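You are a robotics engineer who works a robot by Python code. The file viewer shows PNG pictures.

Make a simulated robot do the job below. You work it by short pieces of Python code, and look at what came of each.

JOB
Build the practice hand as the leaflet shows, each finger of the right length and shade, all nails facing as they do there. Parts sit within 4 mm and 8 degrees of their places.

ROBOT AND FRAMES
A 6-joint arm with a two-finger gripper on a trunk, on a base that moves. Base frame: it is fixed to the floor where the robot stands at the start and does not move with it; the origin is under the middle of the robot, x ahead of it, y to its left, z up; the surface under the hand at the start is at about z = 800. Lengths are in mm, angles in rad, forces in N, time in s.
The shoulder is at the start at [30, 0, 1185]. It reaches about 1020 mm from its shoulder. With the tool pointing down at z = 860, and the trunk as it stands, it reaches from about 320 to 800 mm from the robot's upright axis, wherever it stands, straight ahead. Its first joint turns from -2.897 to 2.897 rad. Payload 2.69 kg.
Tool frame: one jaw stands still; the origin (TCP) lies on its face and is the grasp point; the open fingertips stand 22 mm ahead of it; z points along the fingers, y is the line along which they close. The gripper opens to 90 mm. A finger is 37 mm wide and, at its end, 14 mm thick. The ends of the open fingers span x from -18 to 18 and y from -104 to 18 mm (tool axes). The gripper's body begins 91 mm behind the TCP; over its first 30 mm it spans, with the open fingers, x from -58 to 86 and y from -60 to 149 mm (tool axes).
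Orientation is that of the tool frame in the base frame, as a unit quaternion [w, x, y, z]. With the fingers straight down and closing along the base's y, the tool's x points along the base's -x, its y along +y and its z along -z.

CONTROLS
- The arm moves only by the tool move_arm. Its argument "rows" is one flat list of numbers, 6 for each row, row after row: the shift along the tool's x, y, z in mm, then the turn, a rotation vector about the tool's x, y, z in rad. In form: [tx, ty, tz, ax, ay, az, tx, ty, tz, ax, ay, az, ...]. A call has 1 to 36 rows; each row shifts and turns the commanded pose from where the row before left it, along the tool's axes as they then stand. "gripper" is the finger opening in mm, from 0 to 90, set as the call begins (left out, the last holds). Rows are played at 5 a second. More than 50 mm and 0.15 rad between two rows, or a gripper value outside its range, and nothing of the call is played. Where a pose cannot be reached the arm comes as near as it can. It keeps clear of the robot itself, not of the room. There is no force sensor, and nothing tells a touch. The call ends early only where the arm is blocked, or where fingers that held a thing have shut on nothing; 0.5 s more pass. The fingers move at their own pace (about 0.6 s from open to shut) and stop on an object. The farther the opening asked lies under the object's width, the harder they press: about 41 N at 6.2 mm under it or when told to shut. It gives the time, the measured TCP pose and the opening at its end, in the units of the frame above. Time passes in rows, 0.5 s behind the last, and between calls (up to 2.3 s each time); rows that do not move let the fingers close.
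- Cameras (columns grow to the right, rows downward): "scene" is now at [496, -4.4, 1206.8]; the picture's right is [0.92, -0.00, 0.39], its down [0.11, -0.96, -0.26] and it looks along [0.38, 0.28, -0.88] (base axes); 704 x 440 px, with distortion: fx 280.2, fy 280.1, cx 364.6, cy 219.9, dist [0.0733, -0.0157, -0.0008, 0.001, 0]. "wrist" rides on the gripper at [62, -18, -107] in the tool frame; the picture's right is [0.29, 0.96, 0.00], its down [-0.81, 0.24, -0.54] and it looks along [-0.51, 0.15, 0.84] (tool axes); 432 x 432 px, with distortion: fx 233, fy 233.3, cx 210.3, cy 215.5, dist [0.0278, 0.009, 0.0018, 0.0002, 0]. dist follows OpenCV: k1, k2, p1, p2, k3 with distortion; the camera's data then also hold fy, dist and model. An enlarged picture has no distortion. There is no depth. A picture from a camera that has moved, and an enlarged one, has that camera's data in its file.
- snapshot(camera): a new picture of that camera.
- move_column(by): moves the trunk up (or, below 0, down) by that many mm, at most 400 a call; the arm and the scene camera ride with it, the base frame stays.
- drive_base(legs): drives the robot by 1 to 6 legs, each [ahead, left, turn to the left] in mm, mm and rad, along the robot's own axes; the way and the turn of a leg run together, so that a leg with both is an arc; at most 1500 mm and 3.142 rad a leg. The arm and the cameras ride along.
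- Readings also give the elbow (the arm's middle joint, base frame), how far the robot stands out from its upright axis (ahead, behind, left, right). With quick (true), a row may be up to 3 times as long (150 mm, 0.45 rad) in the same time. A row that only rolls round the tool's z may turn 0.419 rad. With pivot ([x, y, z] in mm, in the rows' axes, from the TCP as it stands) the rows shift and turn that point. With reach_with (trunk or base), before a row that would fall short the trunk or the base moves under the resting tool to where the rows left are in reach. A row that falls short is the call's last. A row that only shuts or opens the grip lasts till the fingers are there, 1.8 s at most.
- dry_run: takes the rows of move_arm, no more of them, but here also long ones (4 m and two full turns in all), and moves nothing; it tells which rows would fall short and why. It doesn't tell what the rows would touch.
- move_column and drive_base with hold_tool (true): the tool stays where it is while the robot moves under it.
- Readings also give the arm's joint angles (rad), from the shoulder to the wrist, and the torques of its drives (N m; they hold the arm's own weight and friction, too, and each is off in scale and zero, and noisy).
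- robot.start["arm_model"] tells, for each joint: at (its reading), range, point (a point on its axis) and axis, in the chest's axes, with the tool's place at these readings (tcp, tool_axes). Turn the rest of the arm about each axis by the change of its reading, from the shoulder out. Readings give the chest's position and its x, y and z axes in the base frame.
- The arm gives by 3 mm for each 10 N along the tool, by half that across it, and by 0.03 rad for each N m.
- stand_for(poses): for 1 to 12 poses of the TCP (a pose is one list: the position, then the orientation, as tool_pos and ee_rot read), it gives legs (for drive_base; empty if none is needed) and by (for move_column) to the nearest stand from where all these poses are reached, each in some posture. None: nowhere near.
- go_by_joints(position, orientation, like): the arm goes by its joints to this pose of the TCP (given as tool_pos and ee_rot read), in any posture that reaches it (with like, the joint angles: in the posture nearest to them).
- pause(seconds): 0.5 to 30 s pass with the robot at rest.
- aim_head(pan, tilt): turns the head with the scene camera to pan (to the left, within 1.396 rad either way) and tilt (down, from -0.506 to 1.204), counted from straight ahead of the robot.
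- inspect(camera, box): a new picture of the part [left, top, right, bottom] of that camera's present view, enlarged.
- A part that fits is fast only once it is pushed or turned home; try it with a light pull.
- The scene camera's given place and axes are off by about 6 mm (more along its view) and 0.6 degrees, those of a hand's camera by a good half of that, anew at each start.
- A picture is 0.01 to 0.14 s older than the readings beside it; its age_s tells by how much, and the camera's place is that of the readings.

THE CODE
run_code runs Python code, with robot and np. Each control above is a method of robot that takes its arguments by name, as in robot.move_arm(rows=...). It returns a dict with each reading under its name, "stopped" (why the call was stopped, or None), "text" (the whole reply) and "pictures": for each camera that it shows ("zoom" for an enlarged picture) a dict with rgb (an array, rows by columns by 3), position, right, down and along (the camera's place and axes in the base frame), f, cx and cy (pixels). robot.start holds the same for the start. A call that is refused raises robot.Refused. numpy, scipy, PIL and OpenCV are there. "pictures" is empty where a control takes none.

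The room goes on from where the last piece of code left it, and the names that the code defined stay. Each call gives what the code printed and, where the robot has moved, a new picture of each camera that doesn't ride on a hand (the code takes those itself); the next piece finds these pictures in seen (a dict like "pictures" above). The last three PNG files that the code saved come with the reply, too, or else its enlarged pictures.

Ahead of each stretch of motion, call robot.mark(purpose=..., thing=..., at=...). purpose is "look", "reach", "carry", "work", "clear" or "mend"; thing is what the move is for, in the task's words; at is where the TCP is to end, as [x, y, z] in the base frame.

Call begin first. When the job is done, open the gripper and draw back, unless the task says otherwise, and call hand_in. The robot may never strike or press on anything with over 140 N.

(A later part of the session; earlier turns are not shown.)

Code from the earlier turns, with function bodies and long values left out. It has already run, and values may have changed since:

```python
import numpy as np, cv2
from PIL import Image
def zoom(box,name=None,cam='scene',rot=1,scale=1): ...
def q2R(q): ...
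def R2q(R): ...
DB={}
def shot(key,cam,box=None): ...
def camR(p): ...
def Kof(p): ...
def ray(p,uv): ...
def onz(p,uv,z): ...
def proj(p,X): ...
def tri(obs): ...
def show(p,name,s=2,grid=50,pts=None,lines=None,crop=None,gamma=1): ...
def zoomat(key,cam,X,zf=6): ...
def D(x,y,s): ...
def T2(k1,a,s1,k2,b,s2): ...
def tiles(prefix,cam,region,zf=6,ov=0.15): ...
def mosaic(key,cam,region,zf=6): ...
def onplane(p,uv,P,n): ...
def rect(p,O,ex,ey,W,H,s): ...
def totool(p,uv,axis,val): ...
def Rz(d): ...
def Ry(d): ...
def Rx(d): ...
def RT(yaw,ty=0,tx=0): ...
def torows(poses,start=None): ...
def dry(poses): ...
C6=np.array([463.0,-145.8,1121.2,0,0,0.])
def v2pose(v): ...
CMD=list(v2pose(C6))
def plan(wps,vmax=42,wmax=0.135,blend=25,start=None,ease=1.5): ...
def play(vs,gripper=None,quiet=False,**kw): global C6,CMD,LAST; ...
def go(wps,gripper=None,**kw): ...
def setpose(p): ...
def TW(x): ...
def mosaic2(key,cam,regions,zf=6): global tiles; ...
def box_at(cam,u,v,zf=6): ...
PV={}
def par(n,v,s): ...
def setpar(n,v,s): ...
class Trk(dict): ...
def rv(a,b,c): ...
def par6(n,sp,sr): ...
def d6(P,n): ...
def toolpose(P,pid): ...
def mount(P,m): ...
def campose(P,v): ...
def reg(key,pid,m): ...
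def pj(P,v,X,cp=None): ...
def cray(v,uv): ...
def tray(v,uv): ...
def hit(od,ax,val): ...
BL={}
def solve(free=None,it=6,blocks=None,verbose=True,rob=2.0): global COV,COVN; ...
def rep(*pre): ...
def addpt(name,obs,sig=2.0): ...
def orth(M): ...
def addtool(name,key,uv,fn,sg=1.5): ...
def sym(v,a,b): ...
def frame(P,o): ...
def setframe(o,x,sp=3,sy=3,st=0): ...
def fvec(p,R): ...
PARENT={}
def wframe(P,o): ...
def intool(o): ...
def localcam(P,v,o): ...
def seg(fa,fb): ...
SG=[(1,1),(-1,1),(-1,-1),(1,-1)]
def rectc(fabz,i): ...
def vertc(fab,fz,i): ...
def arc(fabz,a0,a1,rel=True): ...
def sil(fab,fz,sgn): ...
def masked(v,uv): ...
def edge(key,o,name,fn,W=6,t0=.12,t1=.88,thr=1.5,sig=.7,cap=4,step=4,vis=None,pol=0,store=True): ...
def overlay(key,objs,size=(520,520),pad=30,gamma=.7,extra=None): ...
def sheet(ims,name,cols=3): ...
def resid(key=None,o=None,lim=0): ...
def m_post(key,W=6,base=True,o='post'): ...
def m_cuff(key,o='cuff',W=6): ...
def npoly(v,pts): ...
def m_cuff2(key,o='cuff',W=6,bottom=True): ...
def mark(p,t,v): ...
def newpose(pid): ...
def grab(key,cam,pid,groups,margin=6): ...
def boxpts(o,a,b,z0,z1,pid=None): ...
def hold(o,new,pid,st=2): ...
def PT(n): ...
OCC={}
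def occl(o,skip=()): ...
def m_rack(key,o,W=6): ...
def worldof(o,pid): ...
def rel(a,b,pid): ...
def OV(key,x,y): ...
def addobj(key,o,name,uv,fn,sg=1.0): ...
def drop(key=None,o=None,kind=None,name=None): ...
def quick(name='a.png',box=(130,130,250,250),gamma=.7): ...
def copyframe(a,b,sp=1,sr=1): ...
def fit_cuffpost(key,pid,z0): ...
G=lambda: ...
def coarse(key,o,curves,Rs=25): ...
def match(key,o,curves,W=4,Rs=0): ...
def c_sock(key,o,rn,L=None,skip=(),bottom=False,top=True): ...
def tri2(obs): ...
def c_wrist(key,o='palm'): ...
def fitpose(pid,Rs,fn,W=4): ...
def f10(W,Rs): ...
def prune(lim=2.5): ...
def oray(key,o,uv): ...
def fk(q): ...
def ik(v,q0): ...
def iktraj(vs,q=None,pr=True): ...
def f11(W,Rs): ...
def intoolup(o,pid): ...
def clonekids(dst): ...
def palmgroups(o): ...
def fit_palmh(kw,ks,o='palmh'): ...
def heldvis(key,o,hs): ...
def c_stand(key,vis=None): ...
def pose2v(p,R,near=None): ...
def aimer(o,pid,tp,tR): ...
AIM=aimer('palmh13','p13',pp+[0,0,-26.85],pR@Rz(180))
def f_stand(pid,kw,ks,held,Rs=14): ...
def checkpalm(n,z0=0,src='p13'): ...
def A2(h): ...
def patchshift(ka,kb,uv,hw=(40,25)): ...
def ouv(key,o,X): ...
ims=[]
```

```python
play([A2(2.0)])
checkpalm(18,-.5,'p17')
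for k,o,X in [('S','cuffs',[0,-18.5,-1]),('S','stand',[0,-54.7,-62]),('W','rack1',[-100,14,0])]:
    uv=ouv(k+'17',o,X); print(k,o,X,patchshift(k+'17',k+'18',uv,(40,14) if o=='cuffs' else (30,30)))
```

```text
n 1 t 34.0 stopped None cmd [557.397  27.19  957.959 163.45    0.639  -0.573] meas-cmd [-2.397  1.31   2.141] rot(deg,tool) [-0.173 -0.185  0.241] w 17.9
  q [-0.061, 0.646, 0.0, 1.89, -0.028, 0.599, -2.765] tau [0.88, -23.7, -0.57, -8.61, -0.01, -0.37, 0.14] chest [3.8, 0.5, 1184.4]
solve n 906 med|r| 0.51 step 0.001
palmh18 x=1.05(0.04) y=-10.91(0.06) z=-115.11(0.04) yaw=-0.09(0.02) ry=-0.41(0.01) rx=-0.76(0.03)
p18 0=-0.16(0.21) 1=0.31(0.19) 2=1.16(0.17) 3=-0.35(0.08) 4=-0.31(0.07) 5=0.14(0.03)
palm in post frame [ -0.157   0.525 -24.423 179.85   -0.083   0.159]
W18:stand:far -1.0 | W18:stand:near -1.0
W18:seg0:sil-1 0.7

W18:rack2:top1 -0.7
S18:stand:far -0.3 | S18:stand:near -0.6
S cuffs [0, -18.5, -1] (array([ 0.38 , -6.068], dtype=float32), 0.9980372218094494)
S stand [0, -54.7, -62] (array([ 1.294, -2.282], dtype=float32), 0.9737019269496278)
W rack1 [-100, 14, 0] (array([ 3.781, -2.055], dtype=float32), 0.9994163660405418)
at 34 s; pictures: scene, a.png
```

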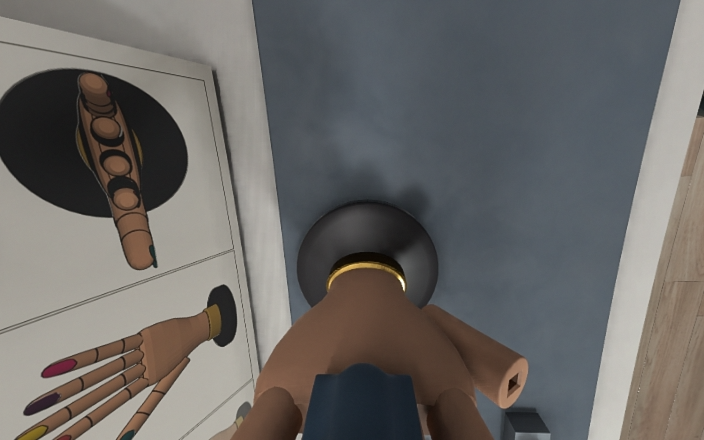

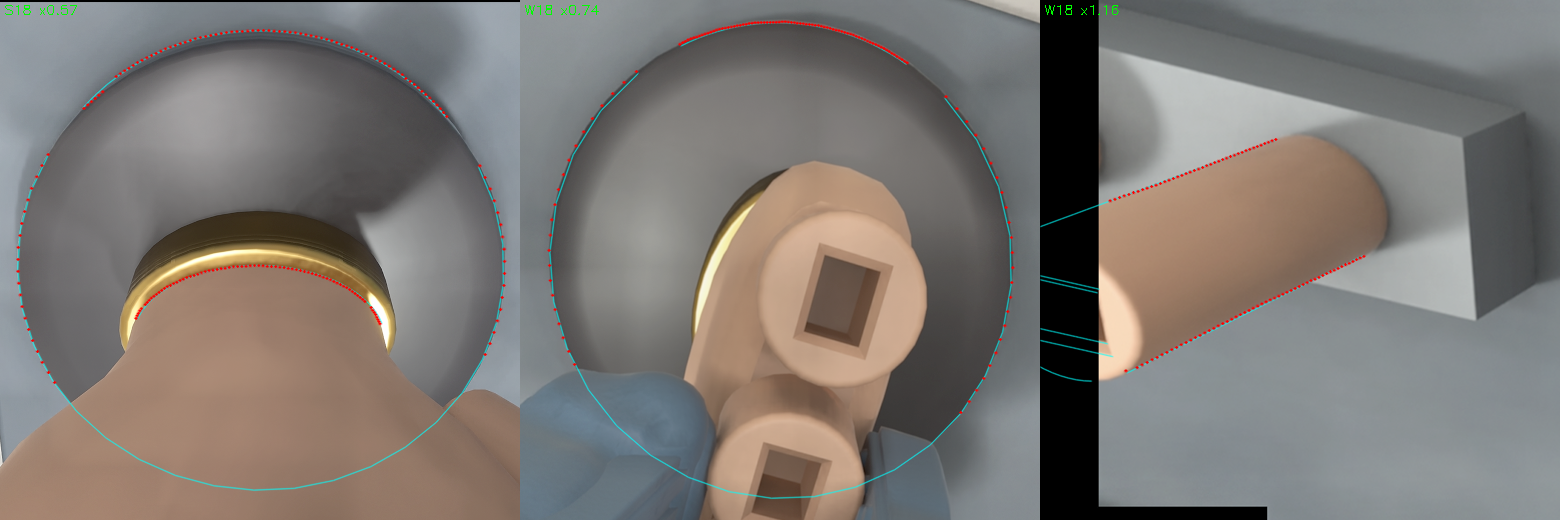

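```python
mark('work','palm',A2(0))
play([A2(h) for h in (9,20,28,29,26.5,24,21,17,11,5,2)])
checkpalm(19,0,'p18')
if abs(PV['p19.2'])<4:
    play([A2(h) for h in (-2,-6,-10,-13)])
    checkpalm(20,5.5,'p16')
```

```text
n 11 t 36.5 stopped None cmd [557.397  27.19  957.959 163.45    0.639  -0.573] meas-cmd [-2.097  0.41   2.441] rot(deg,tool) [ 0.167 -0.235  0.356] w 17.9
  q [-0.056, 0.644, 0.0, 1.89, -0.017, 0.6, -2.777] tau [1.66, -23.57, -0.62, -8.0, -0.27, -0.54, 0.14] chest [3.7, 0.7, 1184.4]
solve n 906 med|r| 0.48 step 0.001
palmh19 x=1.10(0.04) y=-10.95(0.06) z=-115.12(0.04) yaw=-0.10(0.02) ry=-0.44(0.01) rx=-0.79(0.03)
p19 0=-0.17(0.21) 1=-0.48(0.19) 2=1.96(0.17) 3=-0.14(0.08) 4=-0.42(0.07) 5=0.11(0.03)
palm in post frame [ -0.196   0.235 -23.595 179.877  -0.212  -0.08 ]
W19:stand:far -1.1 | W19:stand:near -1.0



S19:stand:far -0.2 | S19:stand:near -0.5
n 4 t 37.5 stopped None cmd [557.397  27.19  942.959 163.45    0.639  -0.573] meas-cmd [-0.697 -0.59  13.241] rot(deg,tool) [ 0.248 -0.478  0.241] w 17.9
  q [-0.054, 0.661, 0.0, 1.874, -0.012, 0.604, -2.784] tau [2.29, -7.7, -0.54, -2.67, -0.39, -1.78, 0.17] chest [1.1, 1.5, 1185.6]
solve n 772 med|r| 0.61 step 0.001
palmh20 x=1.18(0.04) y=-9.36(0.05) z=-114.90(0.04) yaw=-0.14(0.02) ry=-0.53(0.02) rx=0.07(0.03)
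p20 0=0.45(0.20) 1=-0.69(0.18) 2=13.81(0.17) 3=-0.01(0.08) 4=-0.61(0.06) 5=0.09(0.03)
palm in post frame [ -0.029  -1.124 -26.488 179.851  -0.506   0.651]
W20:stand:far -0.8 | W20:stand:near -1.0
W20:seg0:sil-1 0.8


S20:stand:far -0.1 | S20:stand:near -0.4
at 38 s; pictures: scene, a.png
```

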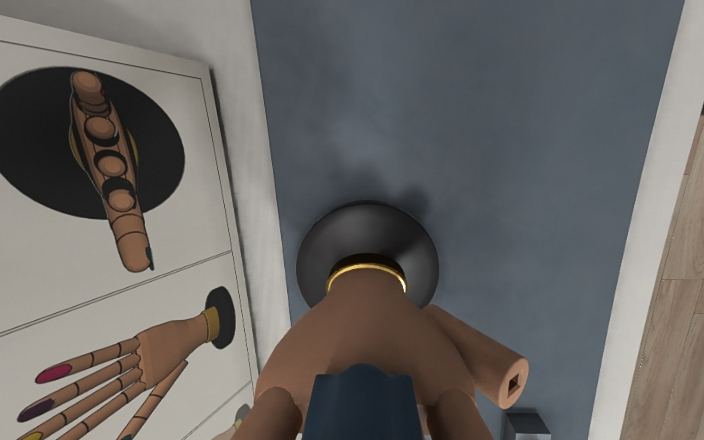

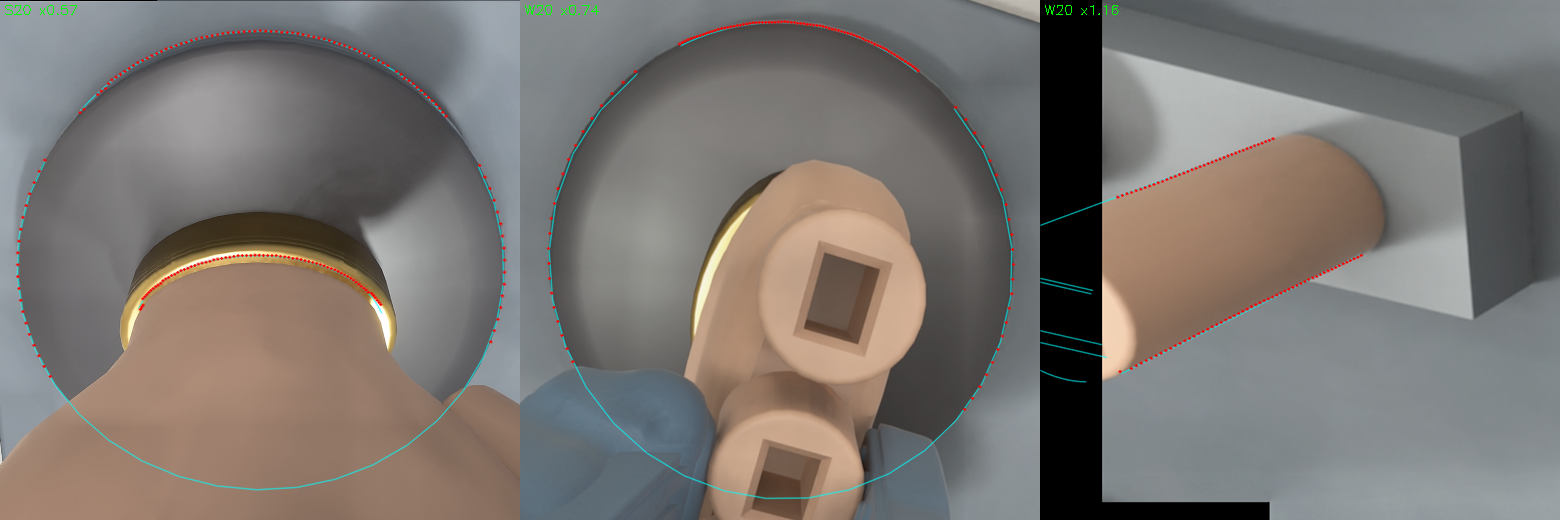

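```python
def cmp(a,b):
    for k,o,X in [('S','cuffs',[0,-18.5,-1]),('S','stand',[0,-54.7,-62]),('W','rack1',[-100,14,0])]:
        uv=ouv(f'{k}{a}',o,X); print(k,o,patchshift(f'{k}{a}',f'{k}{b}',uv,(40,14) if o=='cuffs' else (30,30)))
cmp(16,20)
play([A2(h) for h in (-7,-1.5,1.2)])
checkpalm(21,0,'p17'); cmp(20,21)
```

```text
S cuffs (array([1.945, 0.156], dtype=float32), 0.996269135836568)
S stand (array([2.464, 0.349], dtype=float32), 0.972999096835049)
W rack1 (array([0.197, 1.11 ], dtype=float32), 0.9963334649404846)
n 3 t 38.3 stopped None cmd [557.397  27.19  957.159 163.45    0.639  -0.573] meas-cmd [-1.097  0.51   1.341] rot(deg,tool) [-0.092 -0.428  0.126] w 17.9
  q [-0.059, 0.651, 0.0, 1.885, -0.023, 0.602, -2.772] tau [0.81, -24.5, -0.69, -8.78, -0.18, -0.57, 0.12] chest [3.0, 1.0, 1185.7]
solve n 882 med|r| 0.67 step 0.02
palmh21 x=1.32(0.04) y=-9.66(0.09) z=-114.83(0.04) yaw=-0.16(0.02) ry=-0.61(0.01) rx=-0.09(0.05)
p21 0=0.60(0.20) 1=0.01(0.18) 2=-0.24(0.16) 3=-0.29(0.08) 4=-0.55(0.06) 5=0.11(0.03)
palm in post frame [ -0.085  -0.668 -26.31  179.809  -0.52    0.773]
W21:stand:far -0.9 | W21:stand:near -0.9



S21:stand:far -0.1 | S21:stand:near -0.4
S cuffs (array([ 1.044, -0.992], dtype=float32), 0.9994354307170337)
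S stand (array([ 1.413, -0.628], dtype=float32), 0.9822804768088034)
W rack1 (array([-1.348,  2.077], dtype=float32), 0.9850905578297056)
at 38 s; pictures: scene, a.png
```

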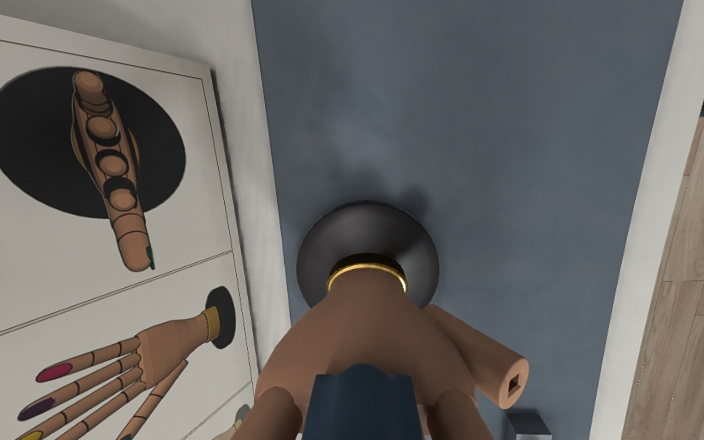

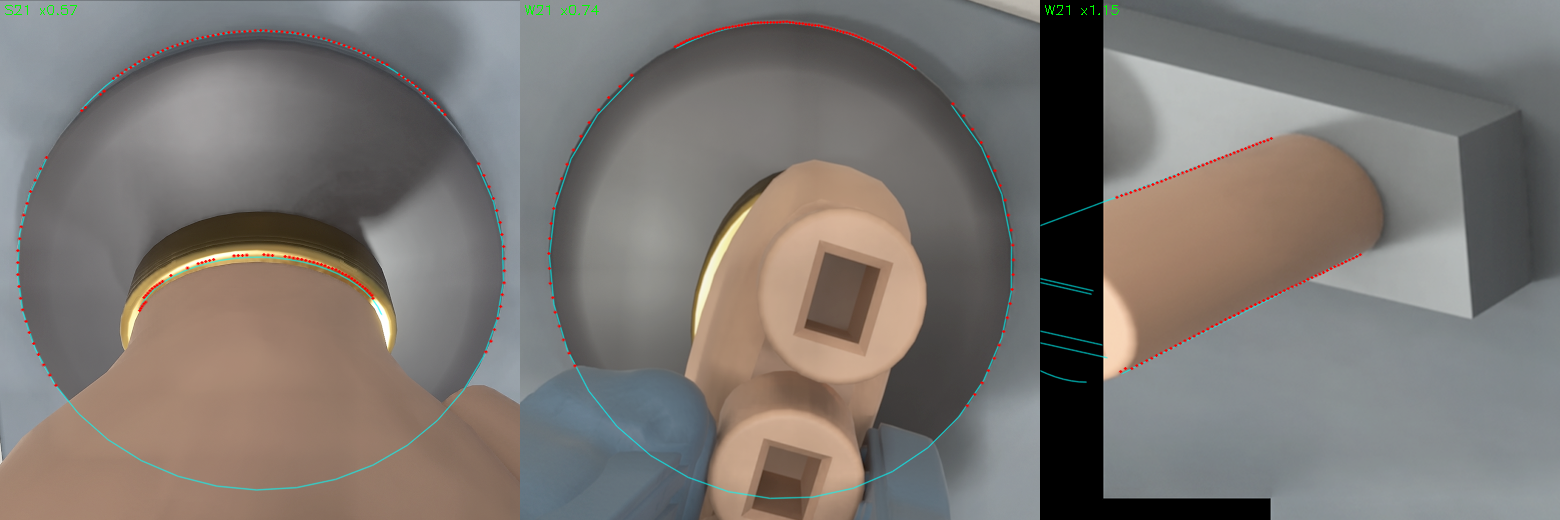

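```python
r=robot.pause(seconds=1.0); print(r['time'],np.array(r['tool_pos'])-CMD[0],r['joint torques'],r['chest position'])
checkpalm(22,0,'p21'); cmp(21,22)
```

```text
39.3 [-0.897  1.51   1.741] [1.0, -23.82, -0.61, -8.58, -0.15, -0.53, 0.15] [3.0, 0.9, 1186.0]
solve n 900 med|r| 0.48 step 0.001
palmh22 x=1.43(0.04) y=-10.77(0.06) z=-115.07(0.04) yaw=-0.12(0.02) ry=-0.62(0.01) rx=-0.69(0.03)
p22 0=0.42(0.21) 1=0.13(0.19) 2=0.83(0.17) 3=-0.29(0.08) 4=-0.43(0.06) 5=0.14(0.03)
palm in post frame [ -0.15    0.507 -25.493 179.811  -0.403   0.175]
W22:stand:far -0.9 | W22:stand:near -1.0



S22:stand:far -0.2 | S22:stand:near -0.5
S cuffs (array([ 0.573, -4.493], dtype=float32), 0.99907044669881)
S stand (array([ 0.623, -2.069], dtype=float32), 0.9971488029711962)
W rack1 (array([ 3.516, -0.869], dtype=float32), 0.9847092620491746)
at 39 s; pictures: scene, a.png
```

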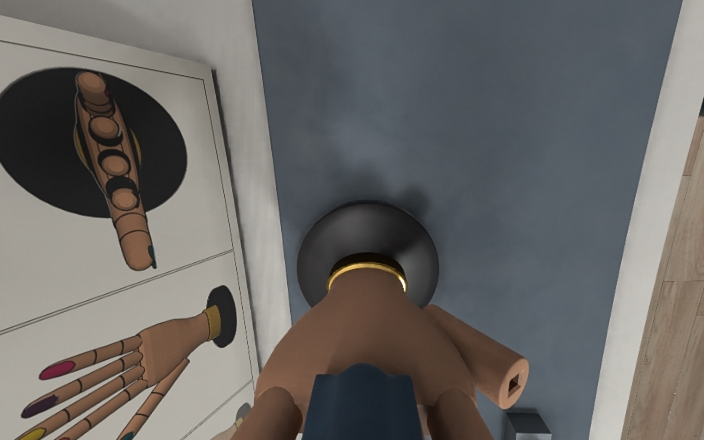

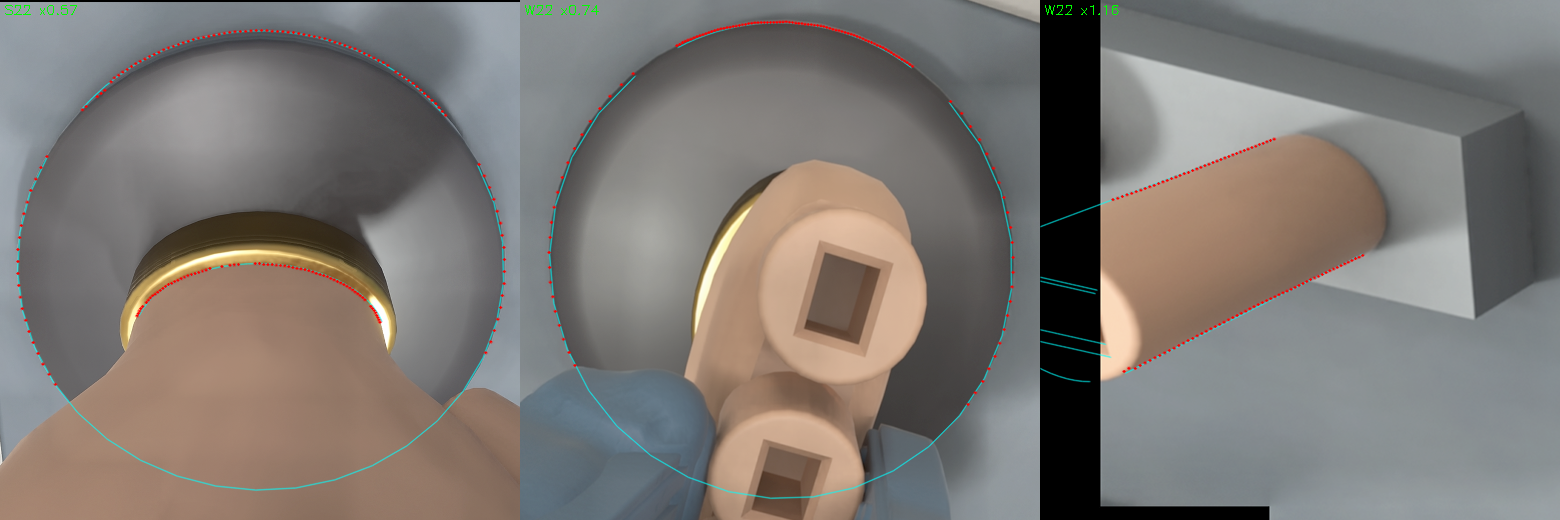

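```python
PARENT['hand']='post'; setframe('hand',[-.1,.25,-26.72,179.9,-.1,0],.3,.5,.4); clonekids('hand')
for k in [k for k in OCC if k.startswith('palmh')]: OCC.pop(k)
sp,sR=wframe(PV,'hand_k4'); print(sp,sR[:,2])
s1=wframe(PV,'slot11')[0]; t3=wframe(PV,'slot23')[0]
qv=np.array(LAST['joint angles'])
for off in (0,12,20,28):
    print('offset',off)
    a=np.r_[s1+[-10,3,26],74.9,-off,0]; b=np.r_[sp+sR[:,2]*55,163.3,36.3-off,0]; c=np.r_[sp+sR[:,2]*26,163.3,36.3-off,0]
    q=iktraj(plan([a]),qv)[-1]; q=iktraj(plan([b],start=a),q)[-1]; q=iktraj(plan([c],start=b,vmax=5),q)[-1]
    a0=np.r_[560,45,1040,-16.7,0,0]; q=ik(a0,[-.1,.6,0,1.8,0,.7,.4])
    a=np.r_[t3+[10,-3,26],-105.1,off,0]; b=np.r_[sp+sR[:,2]*81,-16.7,off-36.3,0]; c=np.r_[sp+sR[:,2]*52,-16.7,off-36.3,0]
    q=iktraj(plan([a],start=a0),q)[-1]; q=iktraj(plan([b],start=a),q)[-1]; q=iktraj(plan([c],start=b,vmax=5),q)[-1]
Image.new('RGB',(8,8)).save('a.png')
```

```text
[501.07   53.544 917.087] [-0.565  0.17   0.807]
offset 0
13 end [-0.43  0.96  0.    1.63 -0.    0.55 -0.87] maxstep [0.03 0.03 0.   0.03 0.   0.01 0.16] min|q6| 0.54 max|q5|,|q7| [0.02 2.77]
14 end [-0.32  0.51  0.    2.5  -2.4   0.53 -0.15] maxstep [0.04 0.04 0.   0.09 0.32 0.05 0.18] min|q6| 0.43 max|q5|,|q7| [2.4  1.04]
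7 end [-0.29  0.6   0.    2.45 -2.47  0.56 -0.1 ] maxstep [0.01 0.01 0.   0.01 0.01 0.   0.01] min|q6| 0.53 max|q5|,|q7| [2.47 0.15]
13 end [-0.61  0.97  0.    1.6  -0.    0.57  2.45] maxstep [0.05 0.05 0.   0.05 0.   0.03 0.18] min|q6| 0.56 max|q5|,|q7| [0.   2.45]
14 end [-0.35  0.44  0.    2.54 -2.32  0.51  2.93] maxstep [0.06 0.05 0.   0.09 0.33 0.03 0.17] min|q6| 0.45 max|q5|,|q7| [2.32 2.93]
7 end [-0.32  0.52  0.    2.5  -2.41  0.54  3.  ] maxstep [0.01 0.01 0.   0.01 0.02 0.   0.01] min|q6| 0.51 max|q5|,|q7| [2.41 3.  ]
offset 12
13 end [-0.36  0.93  0.    1.74  0.46  0.39 -1.37] maxstep [0.03 0.03 0.   0.02 0.05 0.05 0.14] min|q6| 0.39 max|q5|,|q7| [0.46 2.77]
14 end [-0.25  0.47  0.    2.4  -2.    0.24 -0.62] maxstep [0.03 0.04 0.   0.08 0.44 0.05 0.3 ] min|q6| 0.23 max|q5|,|q7| [2.   1.51]
7 end [-0.23  0.55  0.    2.36 -2.16  0.25 -0.49] maxstep [0.   0.01 0.   0.01 0.03 0.   0.03] min|q6| 0.24 max|q5|,|q7| [2.16 0.62]
13 end [-0.55  0.93  0.    1.74  0.43  0.35  2.  ] maxstep [0.04 0.04 0.   0.02 0.05 0.06 0.16] min|q6| 0.35 max|q5|,|q7| [0.43 2.  ]
14 end [-0.28  0.4   0.    2.44 -1.82  0.23  2.35] maxstep [0.05 0.05 0.   0.08 0.39 0.05 0.23] min|q6| 0.23 max|q5|,|q7| [1.82 2.35]
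7 end [-0.25  0.48  0.    2.4  -2.02  0.24  2.54] maxstep [0.   0.01 0.   0.01 0.04 0.   0.03] min|q6| 0.23 max|q5|,|q7| [2.02 2.54]
offset 20
13 end [-0.32  0.92  0.    1.8   0.94  0.36 -1.87] maxstep [0.03 0.03 0.   0.03 0.15 0.06 0.13] min|q6| 0.36 max|q5|,|q7| [0.94 2.77]
14 end [-0.21  0.47  0.    2.32 -0.97  0.17 -1.69] maxstep [0.03 0.04 0.   0.07 0.24 0.07 0.09] min|q6| 0.17 max|q5|,|q7| [0.97 1.91]
7 end [-0.19  0.55  0.    2.28 -1.15  0.14 -1.53] maxstep [0.   0.01 0.   0.01 0.03 0.   0.03] min|q6| 0.14 max|q5|,|q7| [1.15 1.69]
13 end [-0.51  0.92  0.    1.82  1.01  0.29  1.39] maxstep [0.04 0.03 0.   0.01 0.17 0.07 0.15] min|q6| 0.29 max|q5|,|q7| [1.01 1.42]
14 end [-0.23  0.4   0.    2.36 -0.82  0.19  1.32] maxstep [0.04 0.05 0.   0.07 0.19 0.06 0.05] min|q6| 0.19 max|q5|,|q7| [1.01 1.5 ]
7 end [-0.21  0.48  0.    2.32 -0.99  0.16  1.47] maxstep [0.   0.01 0.   0.01 0.03 0.01 0.03] min|q6| 0.16 max|q5|,|q7| [0.99 1.47]
offset 28
14 end [-0.27  0.93  0.    1.85  1.35  0.43 -2.31] maxstep [0.03 0.03 0.   0.03 0.22 0.05 0.11] min|q6| 0.43 max|q5|,|q7| [1.35 2.77]
14 end [-0.17  0.49  0.    2.24 -0.23  0.29 -2.46] maxstep [0.02 0.05 0.   0.06 0.22 0.06 0.09] min|q6| 0.29 max|q5|,|q7| [1.35 2.46]
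7 end [-0.16  0.57  0.    2.19 -0.25  0.26 -2.46] maxstep [0.   0.01 0.   0.01 0.   0.01 0.  ] min|q6| 0.26 max|q5|,|q7| [0.25 2.46]
13 end [-0.47  0.92  0.    1.88  1.57  0.36  0.8 ] maxstep [0.05 0.04 0.   0.02 0.3  0.07 0.14] min|q6| 0.36 max|q5|,|q7| [1.57 1.13]
14 end [-0.19  0.42  0.    2.28 -0.21  0.32  0.68] maxstep [0.04 0.05 0.   0.06 0.27 0.05 0.13] min|q6| 0.32 max|q5|,|q7| [1.57 1.14]
7 end [-0.17  0.5   0.    2.23 -0.23  0.28  0.68] maxstep [0.   0.01 0.   0.01 0.   0.01 0.  ] min|q6| 0.28 max|q5|,|q7| [0.23 0.68]
at 39 s; pictures: a.png
```

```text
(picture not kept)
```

```python
def grasp(B,yaw,ty,r,hc,x0=0,gap=0,up=0):
    R=RT(yaw,ty); return np.r_[B+[0,0,hc+up]-R@[x0,-(r+gap),10.5],yaw,ty,0]
def shifted(v,d=(0,0,0),t=(0,0,0)):
    v=np.array(v,float); v[:3]+=np.array(d,float)+RT(*v[3:])@np.array(t,float); return v
play([A2(h) for h in (-1,-2.5)])
g=grasp(s1,74.9,-22,10.33,17.6,3,2.0,1.2)
a=shifted(A2(4),t=(0,1.5,0)); b=shifted(A2(45),t=(0,1.5,0)); c=shifted(g,(0,0,85),(0,1,0))
mark('clear','palm',b)
play([A2(0),A2(0)],gripper=33)
mark('reach','thumb segment',g)
m=(b+c)/2; m[2]=b[2]-8
vs=plan([a,b,m,c,shifted(g,(0,0,12))],blend=[2,14,60,30]); vs=np.vstack([vs,shifted(g,(0,0,4)),g]); print(np.round(vs,1)); iktraj(vs)
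play(vs)
p=shot('_t','wrist'); show(p,'a.png',gamma=.7)
```

```text
n 2 t 40.0 stopped None cmd [557.397  27.19  953.459 163.45    0.639  -0.573] meas-cmd [-0.597  2.01   4.141] rot(deg,tool) [ 0.037 -0.331  0.241] w 17.9
  q [-0.058, 0.654, 0.0, 1.883, -0.021, 0.6, -2.773] tau [0.84, -20.66, -0.52, -7.3, -0.26, -0.9, 0.19] chest [4.1, -1.0, 1185.2]
n 2 t 40.9 stopped None cmd [557.397  27.19  955.959 163.45    0.639  -0.573] meas-cmd [-0.497  0.61   2.041] rot(deg,tool) [-0.124  0.155  0.243] w 33.1
  q [-0.059, 0.649, 0.0, 1.89, -0.028, 0.592, -2.766] tau [1.01, -22.52, -0.67, -7.2, -0.2, -0.23, 0.15] chest [3.3, 0.3, 1184.5]
[[ 557.    25.8  976.7  163.5    0.6   -0.6]
 [ 557.    37.8 1000.   158.6   -0.6   -0.5]
 [ 557.1   56.4  998.7  151.1   -2.5   -0.5]
 [ 557.2   74.9  997.4  143.6   -4.4   -0.4]
 [ 557.3   93.5  995.7  136.1   -6.3   -0.4]
 [ 557.4  112.1  992.8  128.7   -8.3   -0.3]
 [ 557.5  130.6  988.6  121.2  -10.2   -0.3]
 [ 557.7  149.2  983.   113.7  -12.1   -0.3]
 [ 557.8  167.7  976.1  106.2  -14.    -0.2]
 [ 557.9  186.3  967.8   98.7  -15.9   -0.2]
 [ 558.   204.8  958.6   91.2  -17.8   -0.1]
 [ 558.1  223.4  949.1   83.8  -19.7   -0.1]
 [ 558.3  241.8  928.    76.3  -21.6   -0. ]
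 [ 558.9  245.2  886.5   74.9  -22.     0. ]
 [ 559.2  245.1  865.5   74.9  -22.     0. ]
 [ 559.2  245.1  857.5   74.9  -22.     0. ]
 [ 559.2  245.1  853.5   74.9  -22.     0. ]]
17 end [-0.3   0.91  0.    1.83  1.05  0.37 -1.99] maxstep [0.03 0.08 0.   0.03 0.16 0.09 0.13] min|q6| 0.37 max|q5|,|q7| [1.05 2.78]
n 17 t 44.8 stopped None cmd [559.15  245.087 853.53   74.9   -22.      0.   ] meas-cmd [-1.35   0.413  1.07 ] rot(deg,tool) [ 0.005  0.118 -0.288] w 33.1
  q [-0.307, 0.899, 0.0, 1.84, 1.063, 0.368, -2.0] tau [1.72, -25.09, -0.65, -5.52, 0.08, 0.1, 0.17] chest [4.4, 1.1, 1185.7]
at 45 s; pictures: scene, a.png
```

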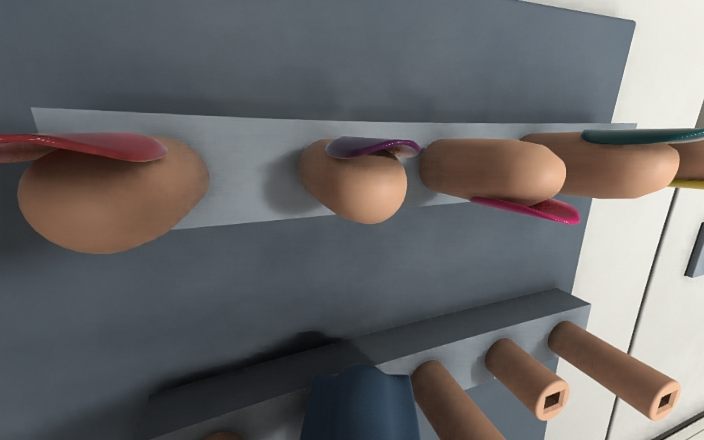

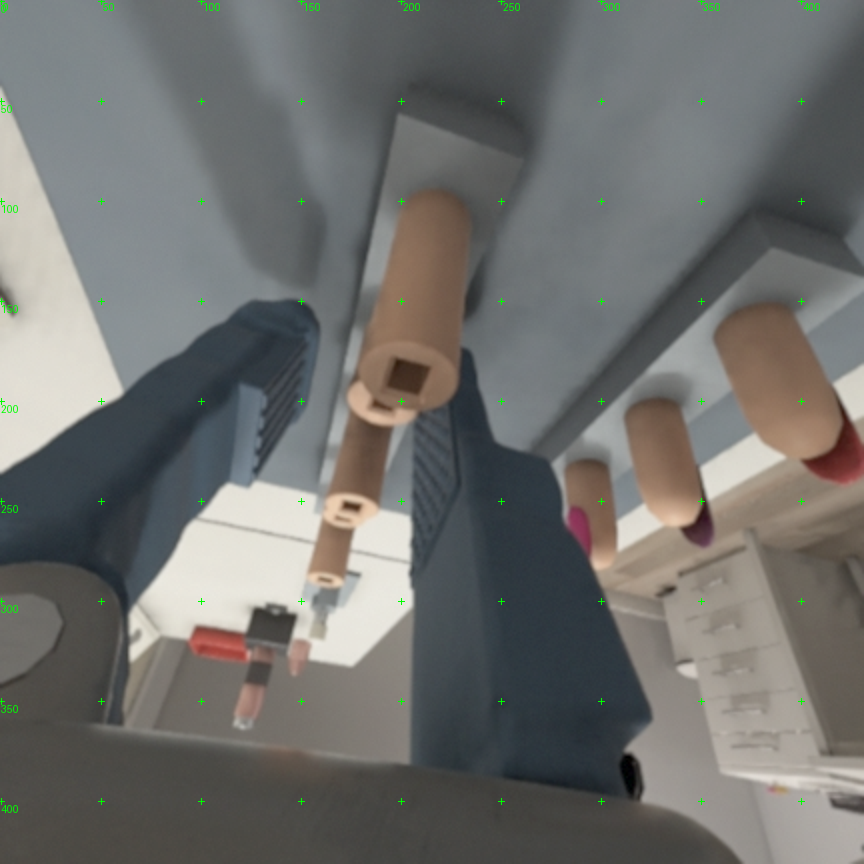

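```python
INRACK={0,1,2,3,4}
def rn(i): return 'rr.t' if i==1 else 'rr.f'
def jawmask(w):
    # swinging jaw and gripper body, as seen by the wrist camera
    th=np.arcsin((47-w)/93.2)-np.arcsin(-6/93.2); c,s=np.cos(th),np.sin(th); X=[]
    for y,z in [(-51,14),(-55,23),(-70,22),(-85,-20),(-80,-70),(-48,-27),(-45,-60)]:
        y,z=y+47,z+80
        for x in(-18,18): X.append([x,-47+y*c+z*s,-80-y*s+z*c])
    t,R=mount(PV,'mw'); Xc=(np.array(X)-t)@R
    return [cv2.convexHull((Xc[:,:2]/Xc[:,2:]).astype(np.float32))[:,0],np.array([[-1.2,.55],[0,.69],[.66,.77],[1,1.2],[-1.2,1.2]],np.float32)]
def locate_rack1(n,skip=(),big=False):
    pid,kw,ks=f'p{n}',f'W{n}',f'S{n}'
    gs=[boxpts(f'seg{i}',10,10,-10,0) for i in INRACK]+[boxpts('rack1',100,14,-15,0)[:4],boxpts('rack1',100,14,-15,0)[4:],boxpts('rack2',100,14,-15,0)[:4],boxpts('rack2',100,14,-15,0)[4:]]
    if big: gs+=[boxpts(f'slot2{i}',11,12,0,48) for i in range(5)]
    grab(kw,'wrist',pid,gs); grab(ks,'scene',pid,gs); DB[kw]['mask']=jawmask(LAST['width'])
    for Rs in (22,6,0):
        for k in (kw,ks):
            for i in INRACK-set(skip): o=f'seg{i}'; match(k,o,c_sock(k,o,rn(i),o+'.z',skip=(o,)),4,Rs)
            if Rs<10: m_rack(k,'rack1',4);m_rack(k,'rack2',4)
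        solve(free=lambda x:x.startswith(pid+'.'),blocks=[k for k in BL if k[1] in(kw,ks)],verbose=not Rs,it=10)
    prune(); rep(pid)
locate_rack1(23,big=True)
print(intoolup('slot11','p23'),intoolup('seg1','p23'))
sheet([overlay('W23',['seg0','seg1','seg2','seg4']),overlay('S23',['seg2','seg3','seg4']),overlay('S23',['rack2'])],'a.png')
def profile(key,o,name,s=14,ax=1):
    v=DB[key]; cp=localcam(PV,v,o); y,z=np.meshgrid(np.arange(-18*s,18*s)/s,55-np.arange(62*s)/s)
    X=np.c_[0*y.ravel(),y.ravel(),z.ravel()] if ax==1 else np.c_[y.ravel(),0*y.ravel(),z.ravel()]
    uv=pj(PV,v,X,cp).reshape(*y.shape,2).astype(np.float32); im=cv2.remap(v['rgb'],uv[...,0],uv[...,1],cv2.INTER_CUBIC)
    for zz in range(0,55,5):
        for yy in range(-15,16,5): cv2.drawMarker(im,((yy+18)*s,(55-zz)*s),(0,255,0),0,5)
        cv2.putText(im,str(zz),(2,(55-zz)*s+4),0,.4,(0,255,0))
    print(name,'cam',cp[0]); return im
sheet([profile('S1a','slot20','red'),profile('S23','slot22','pink'),profile('S23','slot23','teal')],'b.png')
```

```text
solve n 1823 med|r| 0.69 step 0.001
p23 0=-0.12(0.01) 1=0.02(0.01) 2=0.26(0.01) 3=0.17(0.01) 4=0.01(0.01) 5=-0.22(0.01)
[-10.168 -12.326 -28.221  -0.145  21.986   0.184] [ -0.383 -12.417  -4.022  -0.054  22.36    0.017]
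red cam [-191.081   27.562  140.549]
pink cam [-60.732   8.45   83.87 ]
teal cam [-100.732    8.45    83.87 ]
at 45 s; pictures: a.png, b.png
```

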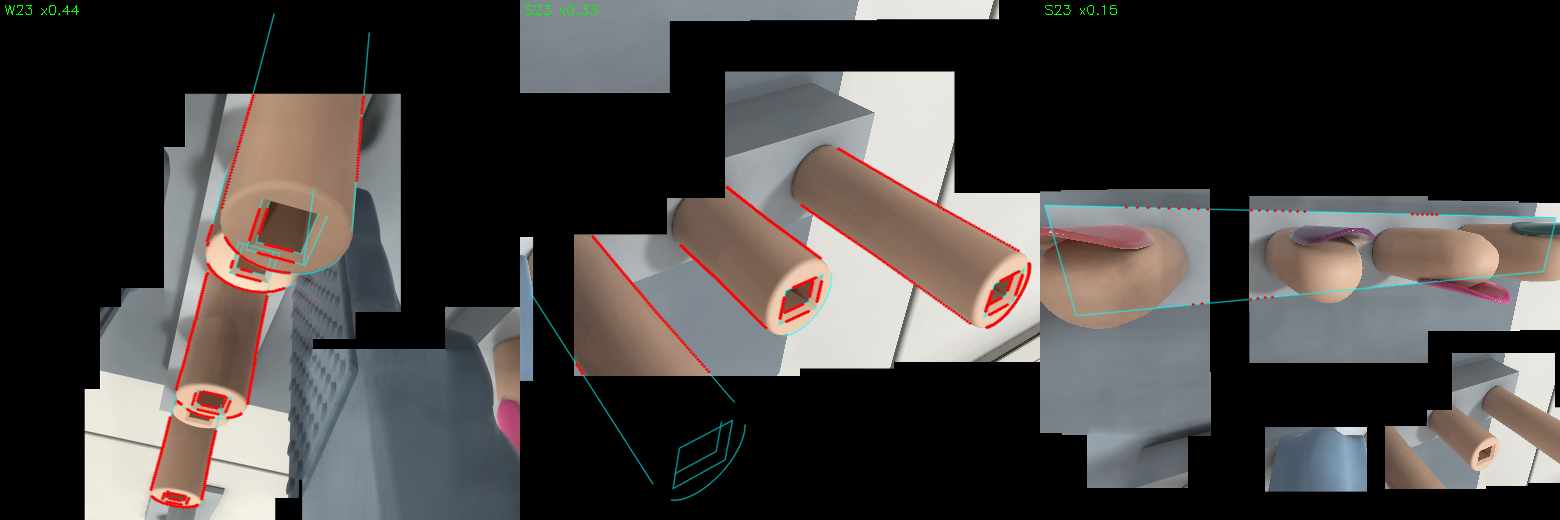

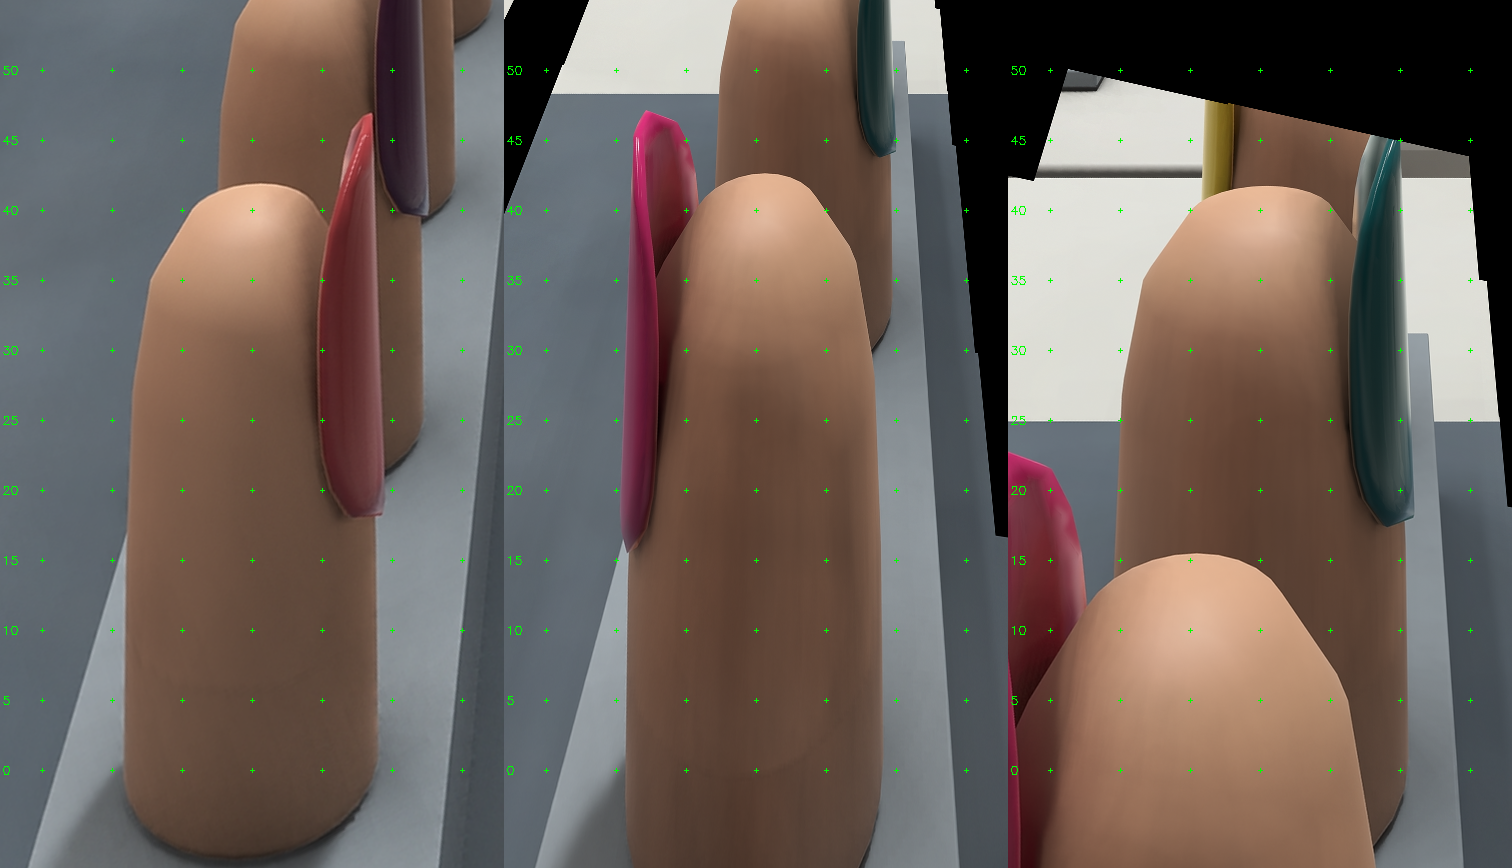

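```python
g=grasp(s1,74.9,-22,10.33,17.6,3,0.3,0.2)
play([g]); play([g],gripper=14)
locate_rack1(24,skip=(1,))
print(intoolup('slot11','p24'),intoolup('seg1','p24'))
quick(box=(130,130,270,270))
```

```text
n 1 t 45.2 stopped None cmd [560.792 244.644 852.53   74.9   -22.      0.   ] meas-cmd [-1.392  0.856  1.37 ] rot(deg,tool) [ 0.005  0.118 -0.288] w 33.1
  q [-0.305, 0.904, 0.0, 1.833, 1.058, 0.37, -1.997] tau [1.48, -25.06, -0.45, -5.87, -0.02, 0.09, 0.16] chest [4.6, 1.1, 1185.7]
n 1 t 46.5 stopped None cmd [560.792 244.644 852.53   74.9   -22.      0.   ] meas-cmd [-1.692  0.356  1.77 ] rot(deg,tool) [-0.063  0.208 -0.275] w 19.1
  q [-0.305, 0.902, 0.0, 1.831, 1.047, 0.37, -1.986] tau [1.49, -25.06, -0.64, -5.55, -0.11, 0.07, 0.24] chest [4.4, 1.1, 1185.7]
solve n 1526 med|r| 0.67 step 0.002
p24 0=-0.14(0.01) 1=-0.46(0.01) 2=0.03(0.01) 3=0.05(0.01) 4=0.15(0.01) 5=-0.17(0.01)
[ -9.193 -10.591 -27.242  -0.153  21.845   0.055] [  0.533 -10.624  -3.019  -0.062  22.219  -0.113]
at 47 s; pictures: scene, a.png
```

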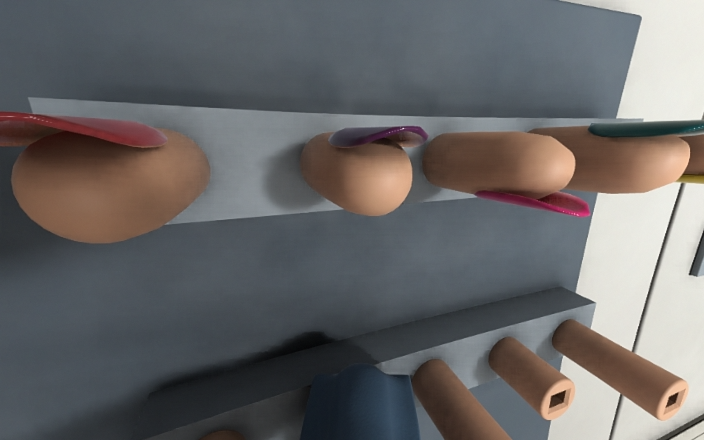

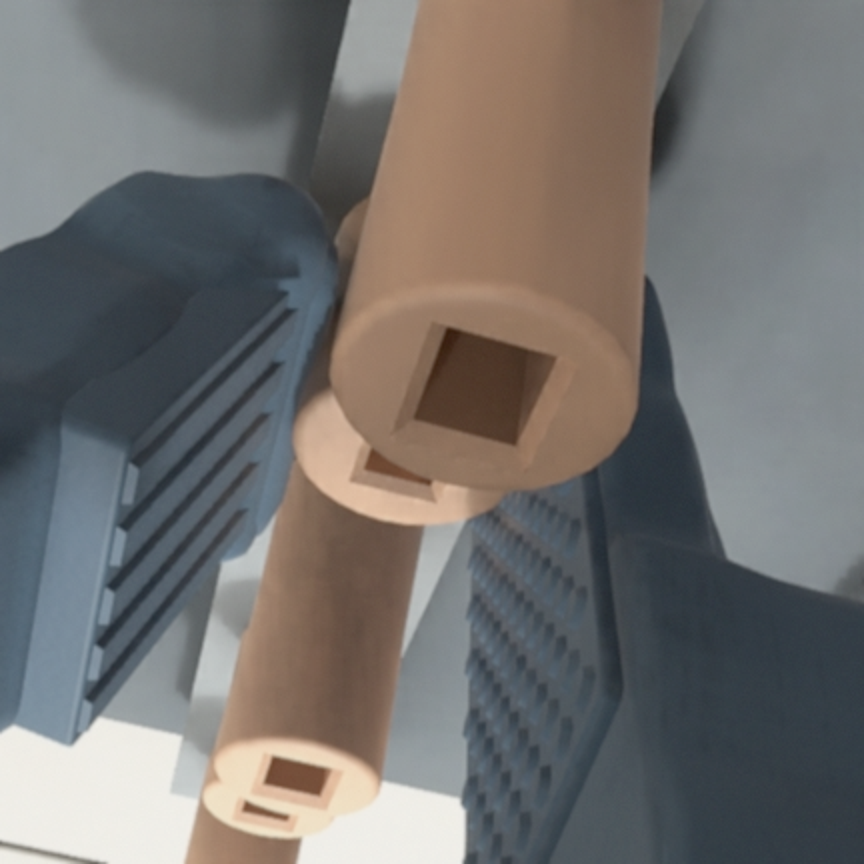

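```python
def nominal(o,tp,tR,near):
    p,R=wframe(PV,o); Rt=tR@R.T
    return lambda h: pose2v(tp+tR[:,2]*h-Rt@p,Rt,near)
hold('seg1','h1','p24',1); setframe('h1',[.5,-10.4,-3.05,0,21.9,0],1,2,1.5)
INRACK.discard(1); OCC.pop('seg1')
sp,sR=wframe(PV,'hand_k4'); NOM=nominal('h1',sp+sR[:,2]*26.1,sR,163)
mark('carry','thumb segment',NOM(0))
g=C6.copy()
up=[shifted(g,(0,0,z)) for z in (3,10,22)]
vs=np.vstack([up,plan([shifted(g,(0,0,110)),NOM(52),NOM(26)],start=up[-1],blend=[35,22])]); iktraj(vs); print(np.round(vs[[4,5,6,-4,-3,-2,-1]],1))
play(vs)
p=shot('_t','wrist'); show(p,'a.png',gamma=.7)
```

```text
19 end [-0.18  0.47  0.    2.31 -0.69  0.18 -2.  ] maxstep [0.03 0.08 0.   0.07 0.18 0.1  0.12] min|q6| 0.18 max|q5|,|q7| [1.05 2.11]
[[560.6 244.4 933.8  75.  -21.9   0. ]
 [553.6 232.1 959.5  80.8 -19.6   0. ]
 [545.4 217.7 965.4  87.6 -16.8   0. ]
 [472.   89.  979.7 148.2   8.1   0. ]
 [463.8  74.7 981.2 154.9  10.8   0. ]
 [459.8  59.1 976.9 161.6  13.6   0. ]
 [468.4  52.5 962.2 163.3  14.3  -0. ]]
n 19 t 50.8 stopped None cmd [468.37   52.519 962.222 163.259  14.274  -0.   ] meas-cmd [-2.37  -0.419  2.578] rot(deg,tool) [-0.142 -0.206  0.04 ] w 19.1
  q [-0.182, 0.454, 0.0, 2.321, -0.672, 0.182, -2.018] tau [1.11, -17.18, -0.73, -5.47, -0.29, -0.23, 0.1] chest [3.0, -0.5, 1184.3]
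at 51 s; pictures: scene, a.png
```

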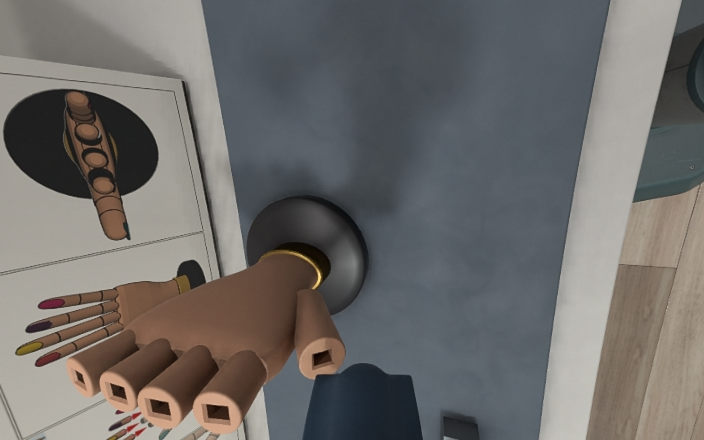

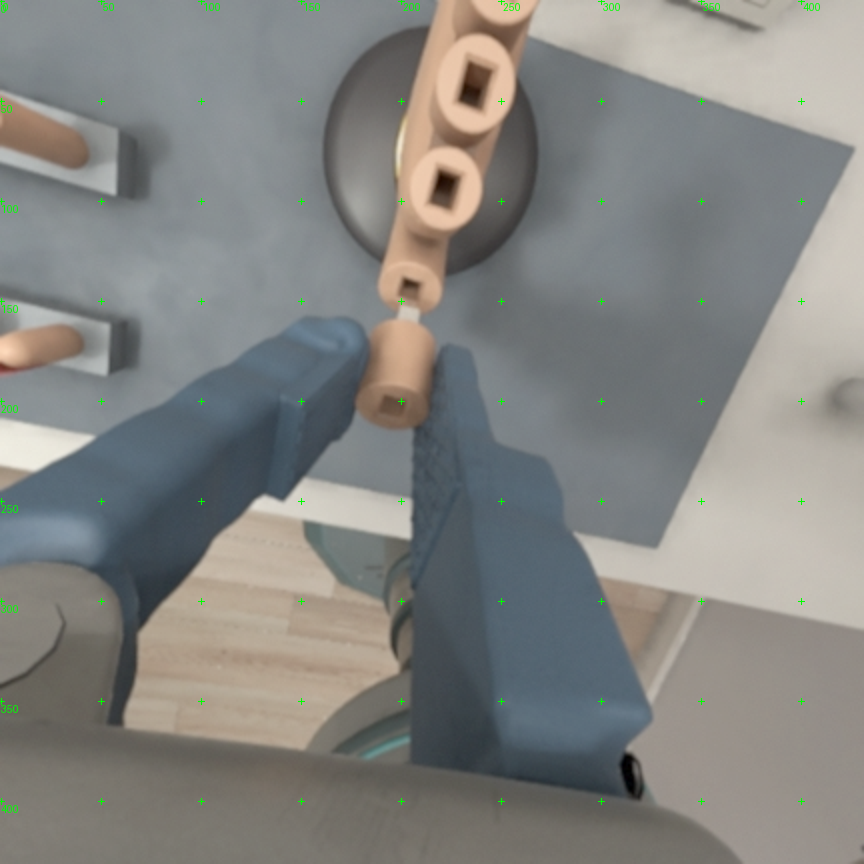

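```python
grab('W25','wrist','p25',[boxpts('h1',11,11,-42,0),boxpts('hand_k4',11,11,-20,0),boxpts('hand_k0',10,10,0,0),boxpts('hand_k1',10,10,0,0),boxpts('rack1',100,14,-15,0)[:4],boxpts('rack2',100,14,-15,0)[:4],boxpts('post',57,57,-60,-46)])
grab('S25','scene','p25',[boxpts('hand_k4',11,11,-30,0),boxpts('hand',45,10,100,114),boxpts('post',57,57,-60,-46)])
DB['W25']['mask']=jawmask(19.1)
OCC['hand_k4']=('hand_k4',12,-45,.3); OCC['handbody']=('hand',30,0,90)
RK=['rr.k']*4+['rr.kt']
for Rs in (22,6,0):
    for k in('W25','S25'):
        for i in range(5):
            o=f'hand_k{i}'; sh=match(k,o,c_sock(k,o,RK[i],(30 if i==4 else 15) if k[0]=='S' else None,skip=(o,'handbody')),4,Rs)
            if Rs>10: print(k,o,sh)
        if Rs<10: match(k,'stand',c_stand(k),4,Rs)
    if Rs<10: m_rack('W25','rack1',5);m_rack('W25','rack2',5)
    match('W25','h1',c_sock('W25','h1','rr.t',26.1,bottom=True),4,min(Rs,10))
    solve(free=lambda x:x.split('.')[0] in(('p25','h1') if Rs>10 else ('p25','h1','hand')),blocks=[k for k in BL if k[1] in('W25','S25')],it=10)
rep('p25','h1','hand'); resid('W25',lim=1); resid('S25',lim=1); print(rel('h1','hand_k4','p25'))
def peglines(key,o,z0,L=14):
    cp=localcam(PV,DB[key],o); return [pj(PV,DB[key],[[4*a,3*b,z0-L] for a,b in SG+SG[:1]],cp)]+[pj(PV,DB[key],[[4*a,3*b,z0-L],[4*a,3*b,z0]],cp) for a,b in SG]
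sheet([overlay('W25',['h1','hand_k4'],(600,800),extra=peglines('W25','h1',-26.1)),overlay('S25',[f'hand_k{i}' for i in range(5)],(1000,800))],'a.png')
```

```text
W25 hand_k0 [-7. -5.]
W25 hand_k1 [-6. -7.]
W25 hand_k2 [16.  4.]
W25 hand_k3 None
W25 hand_k4 [-6. -6.]
S25 hand_k0 [10.  3.]
S25 hand_k1 [7. 6.]
S25 hand_k2 [8. 5.]
S25 hand_k3 [5. 5.]
S25 hand_k4 [4. 3.]
solve n 1783 med|r| 2.28 step 0.001
solve n 2010 med|r| 1.75 step 0.031
solve n 1837 med|r| 0.99 step 0.011
p25 0=0.23(0.26) 1=-1.04(0.19) 2=1.12(0.18) 3=-0.11(0.07) 4=-0.29(0.08) 5=-0.10(0.03)
h1 x=-0.09(0.13) y=-9.90(0.03) z=-2.60(0.23) yaw=-0.31(0.50) ry=22.32(0.20) rx=-1.02(0.44)
hand x=0.06(0.09) y=0.03(0.09) z=-26.37(0.11) yaw=179.89(0.03) ry=-0.19(0.08) rx=-0.01(0.08)
W25:hand_k0:in1 -7.0 | W25:hand_k0:out1 -7.2 | W25:hand_k0:in3 7.0 | W25:hand_k0:out3 7.0 | W25:hand_k0:far -2.9 | W25:hand_k1:in1 -10.5 | W25:hand_k1:in2 1.0 | W25:hand_k1:in3 10.4 | W25:hand_k1:far -4.7 | W25:hand_k2:out3 8.9 | W25:hand_k4:in3 5.3 | W25:hand_k4:out3 5.1 | W25:hand_k4:far 3.2 | W25:h1:far 1.3
S25:hand_k0:far 3.0 | S25:hand_k0:sil-1 -2.1 | S25:hand_k1:out0 3.1 | S25:hand_k1:in1 -1.2 | S25:hand_k1:out1 -1.3 | S25:hand_k1:in2 -2.3 | S25:hand_k1:out2 -2.3 | S25:hand_k1:out3 1.9 | S25:hand_k1:far 2.2 | S25:hand_k1:sil-1 -3.1 | S25:hand_k2:in1 1.4 | S25:hand_k2:out1 1.2 | S25:hand_k2:far 3.4 | S25:hand_k3:far 2.0 | S25:hand_k3:sil1 1.1 | S25:hand_k3:sil-1 -2.3 | S25:hand_k4:in1 2.6 | S25:hand_k4:out1 2.8 | S25:hand_k4:in3 -2.7 | S25:hand_k4:out3 -2.7 | S25:hand_k4:far 1.3 | S25:hand_k4:sil1 -1.8 | S25:hand_k4:sil-1 -1.0
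[-1.183  1.204 52.693 -0.144  0.222 -0.828]
at 51 s; pictures: a.png
```

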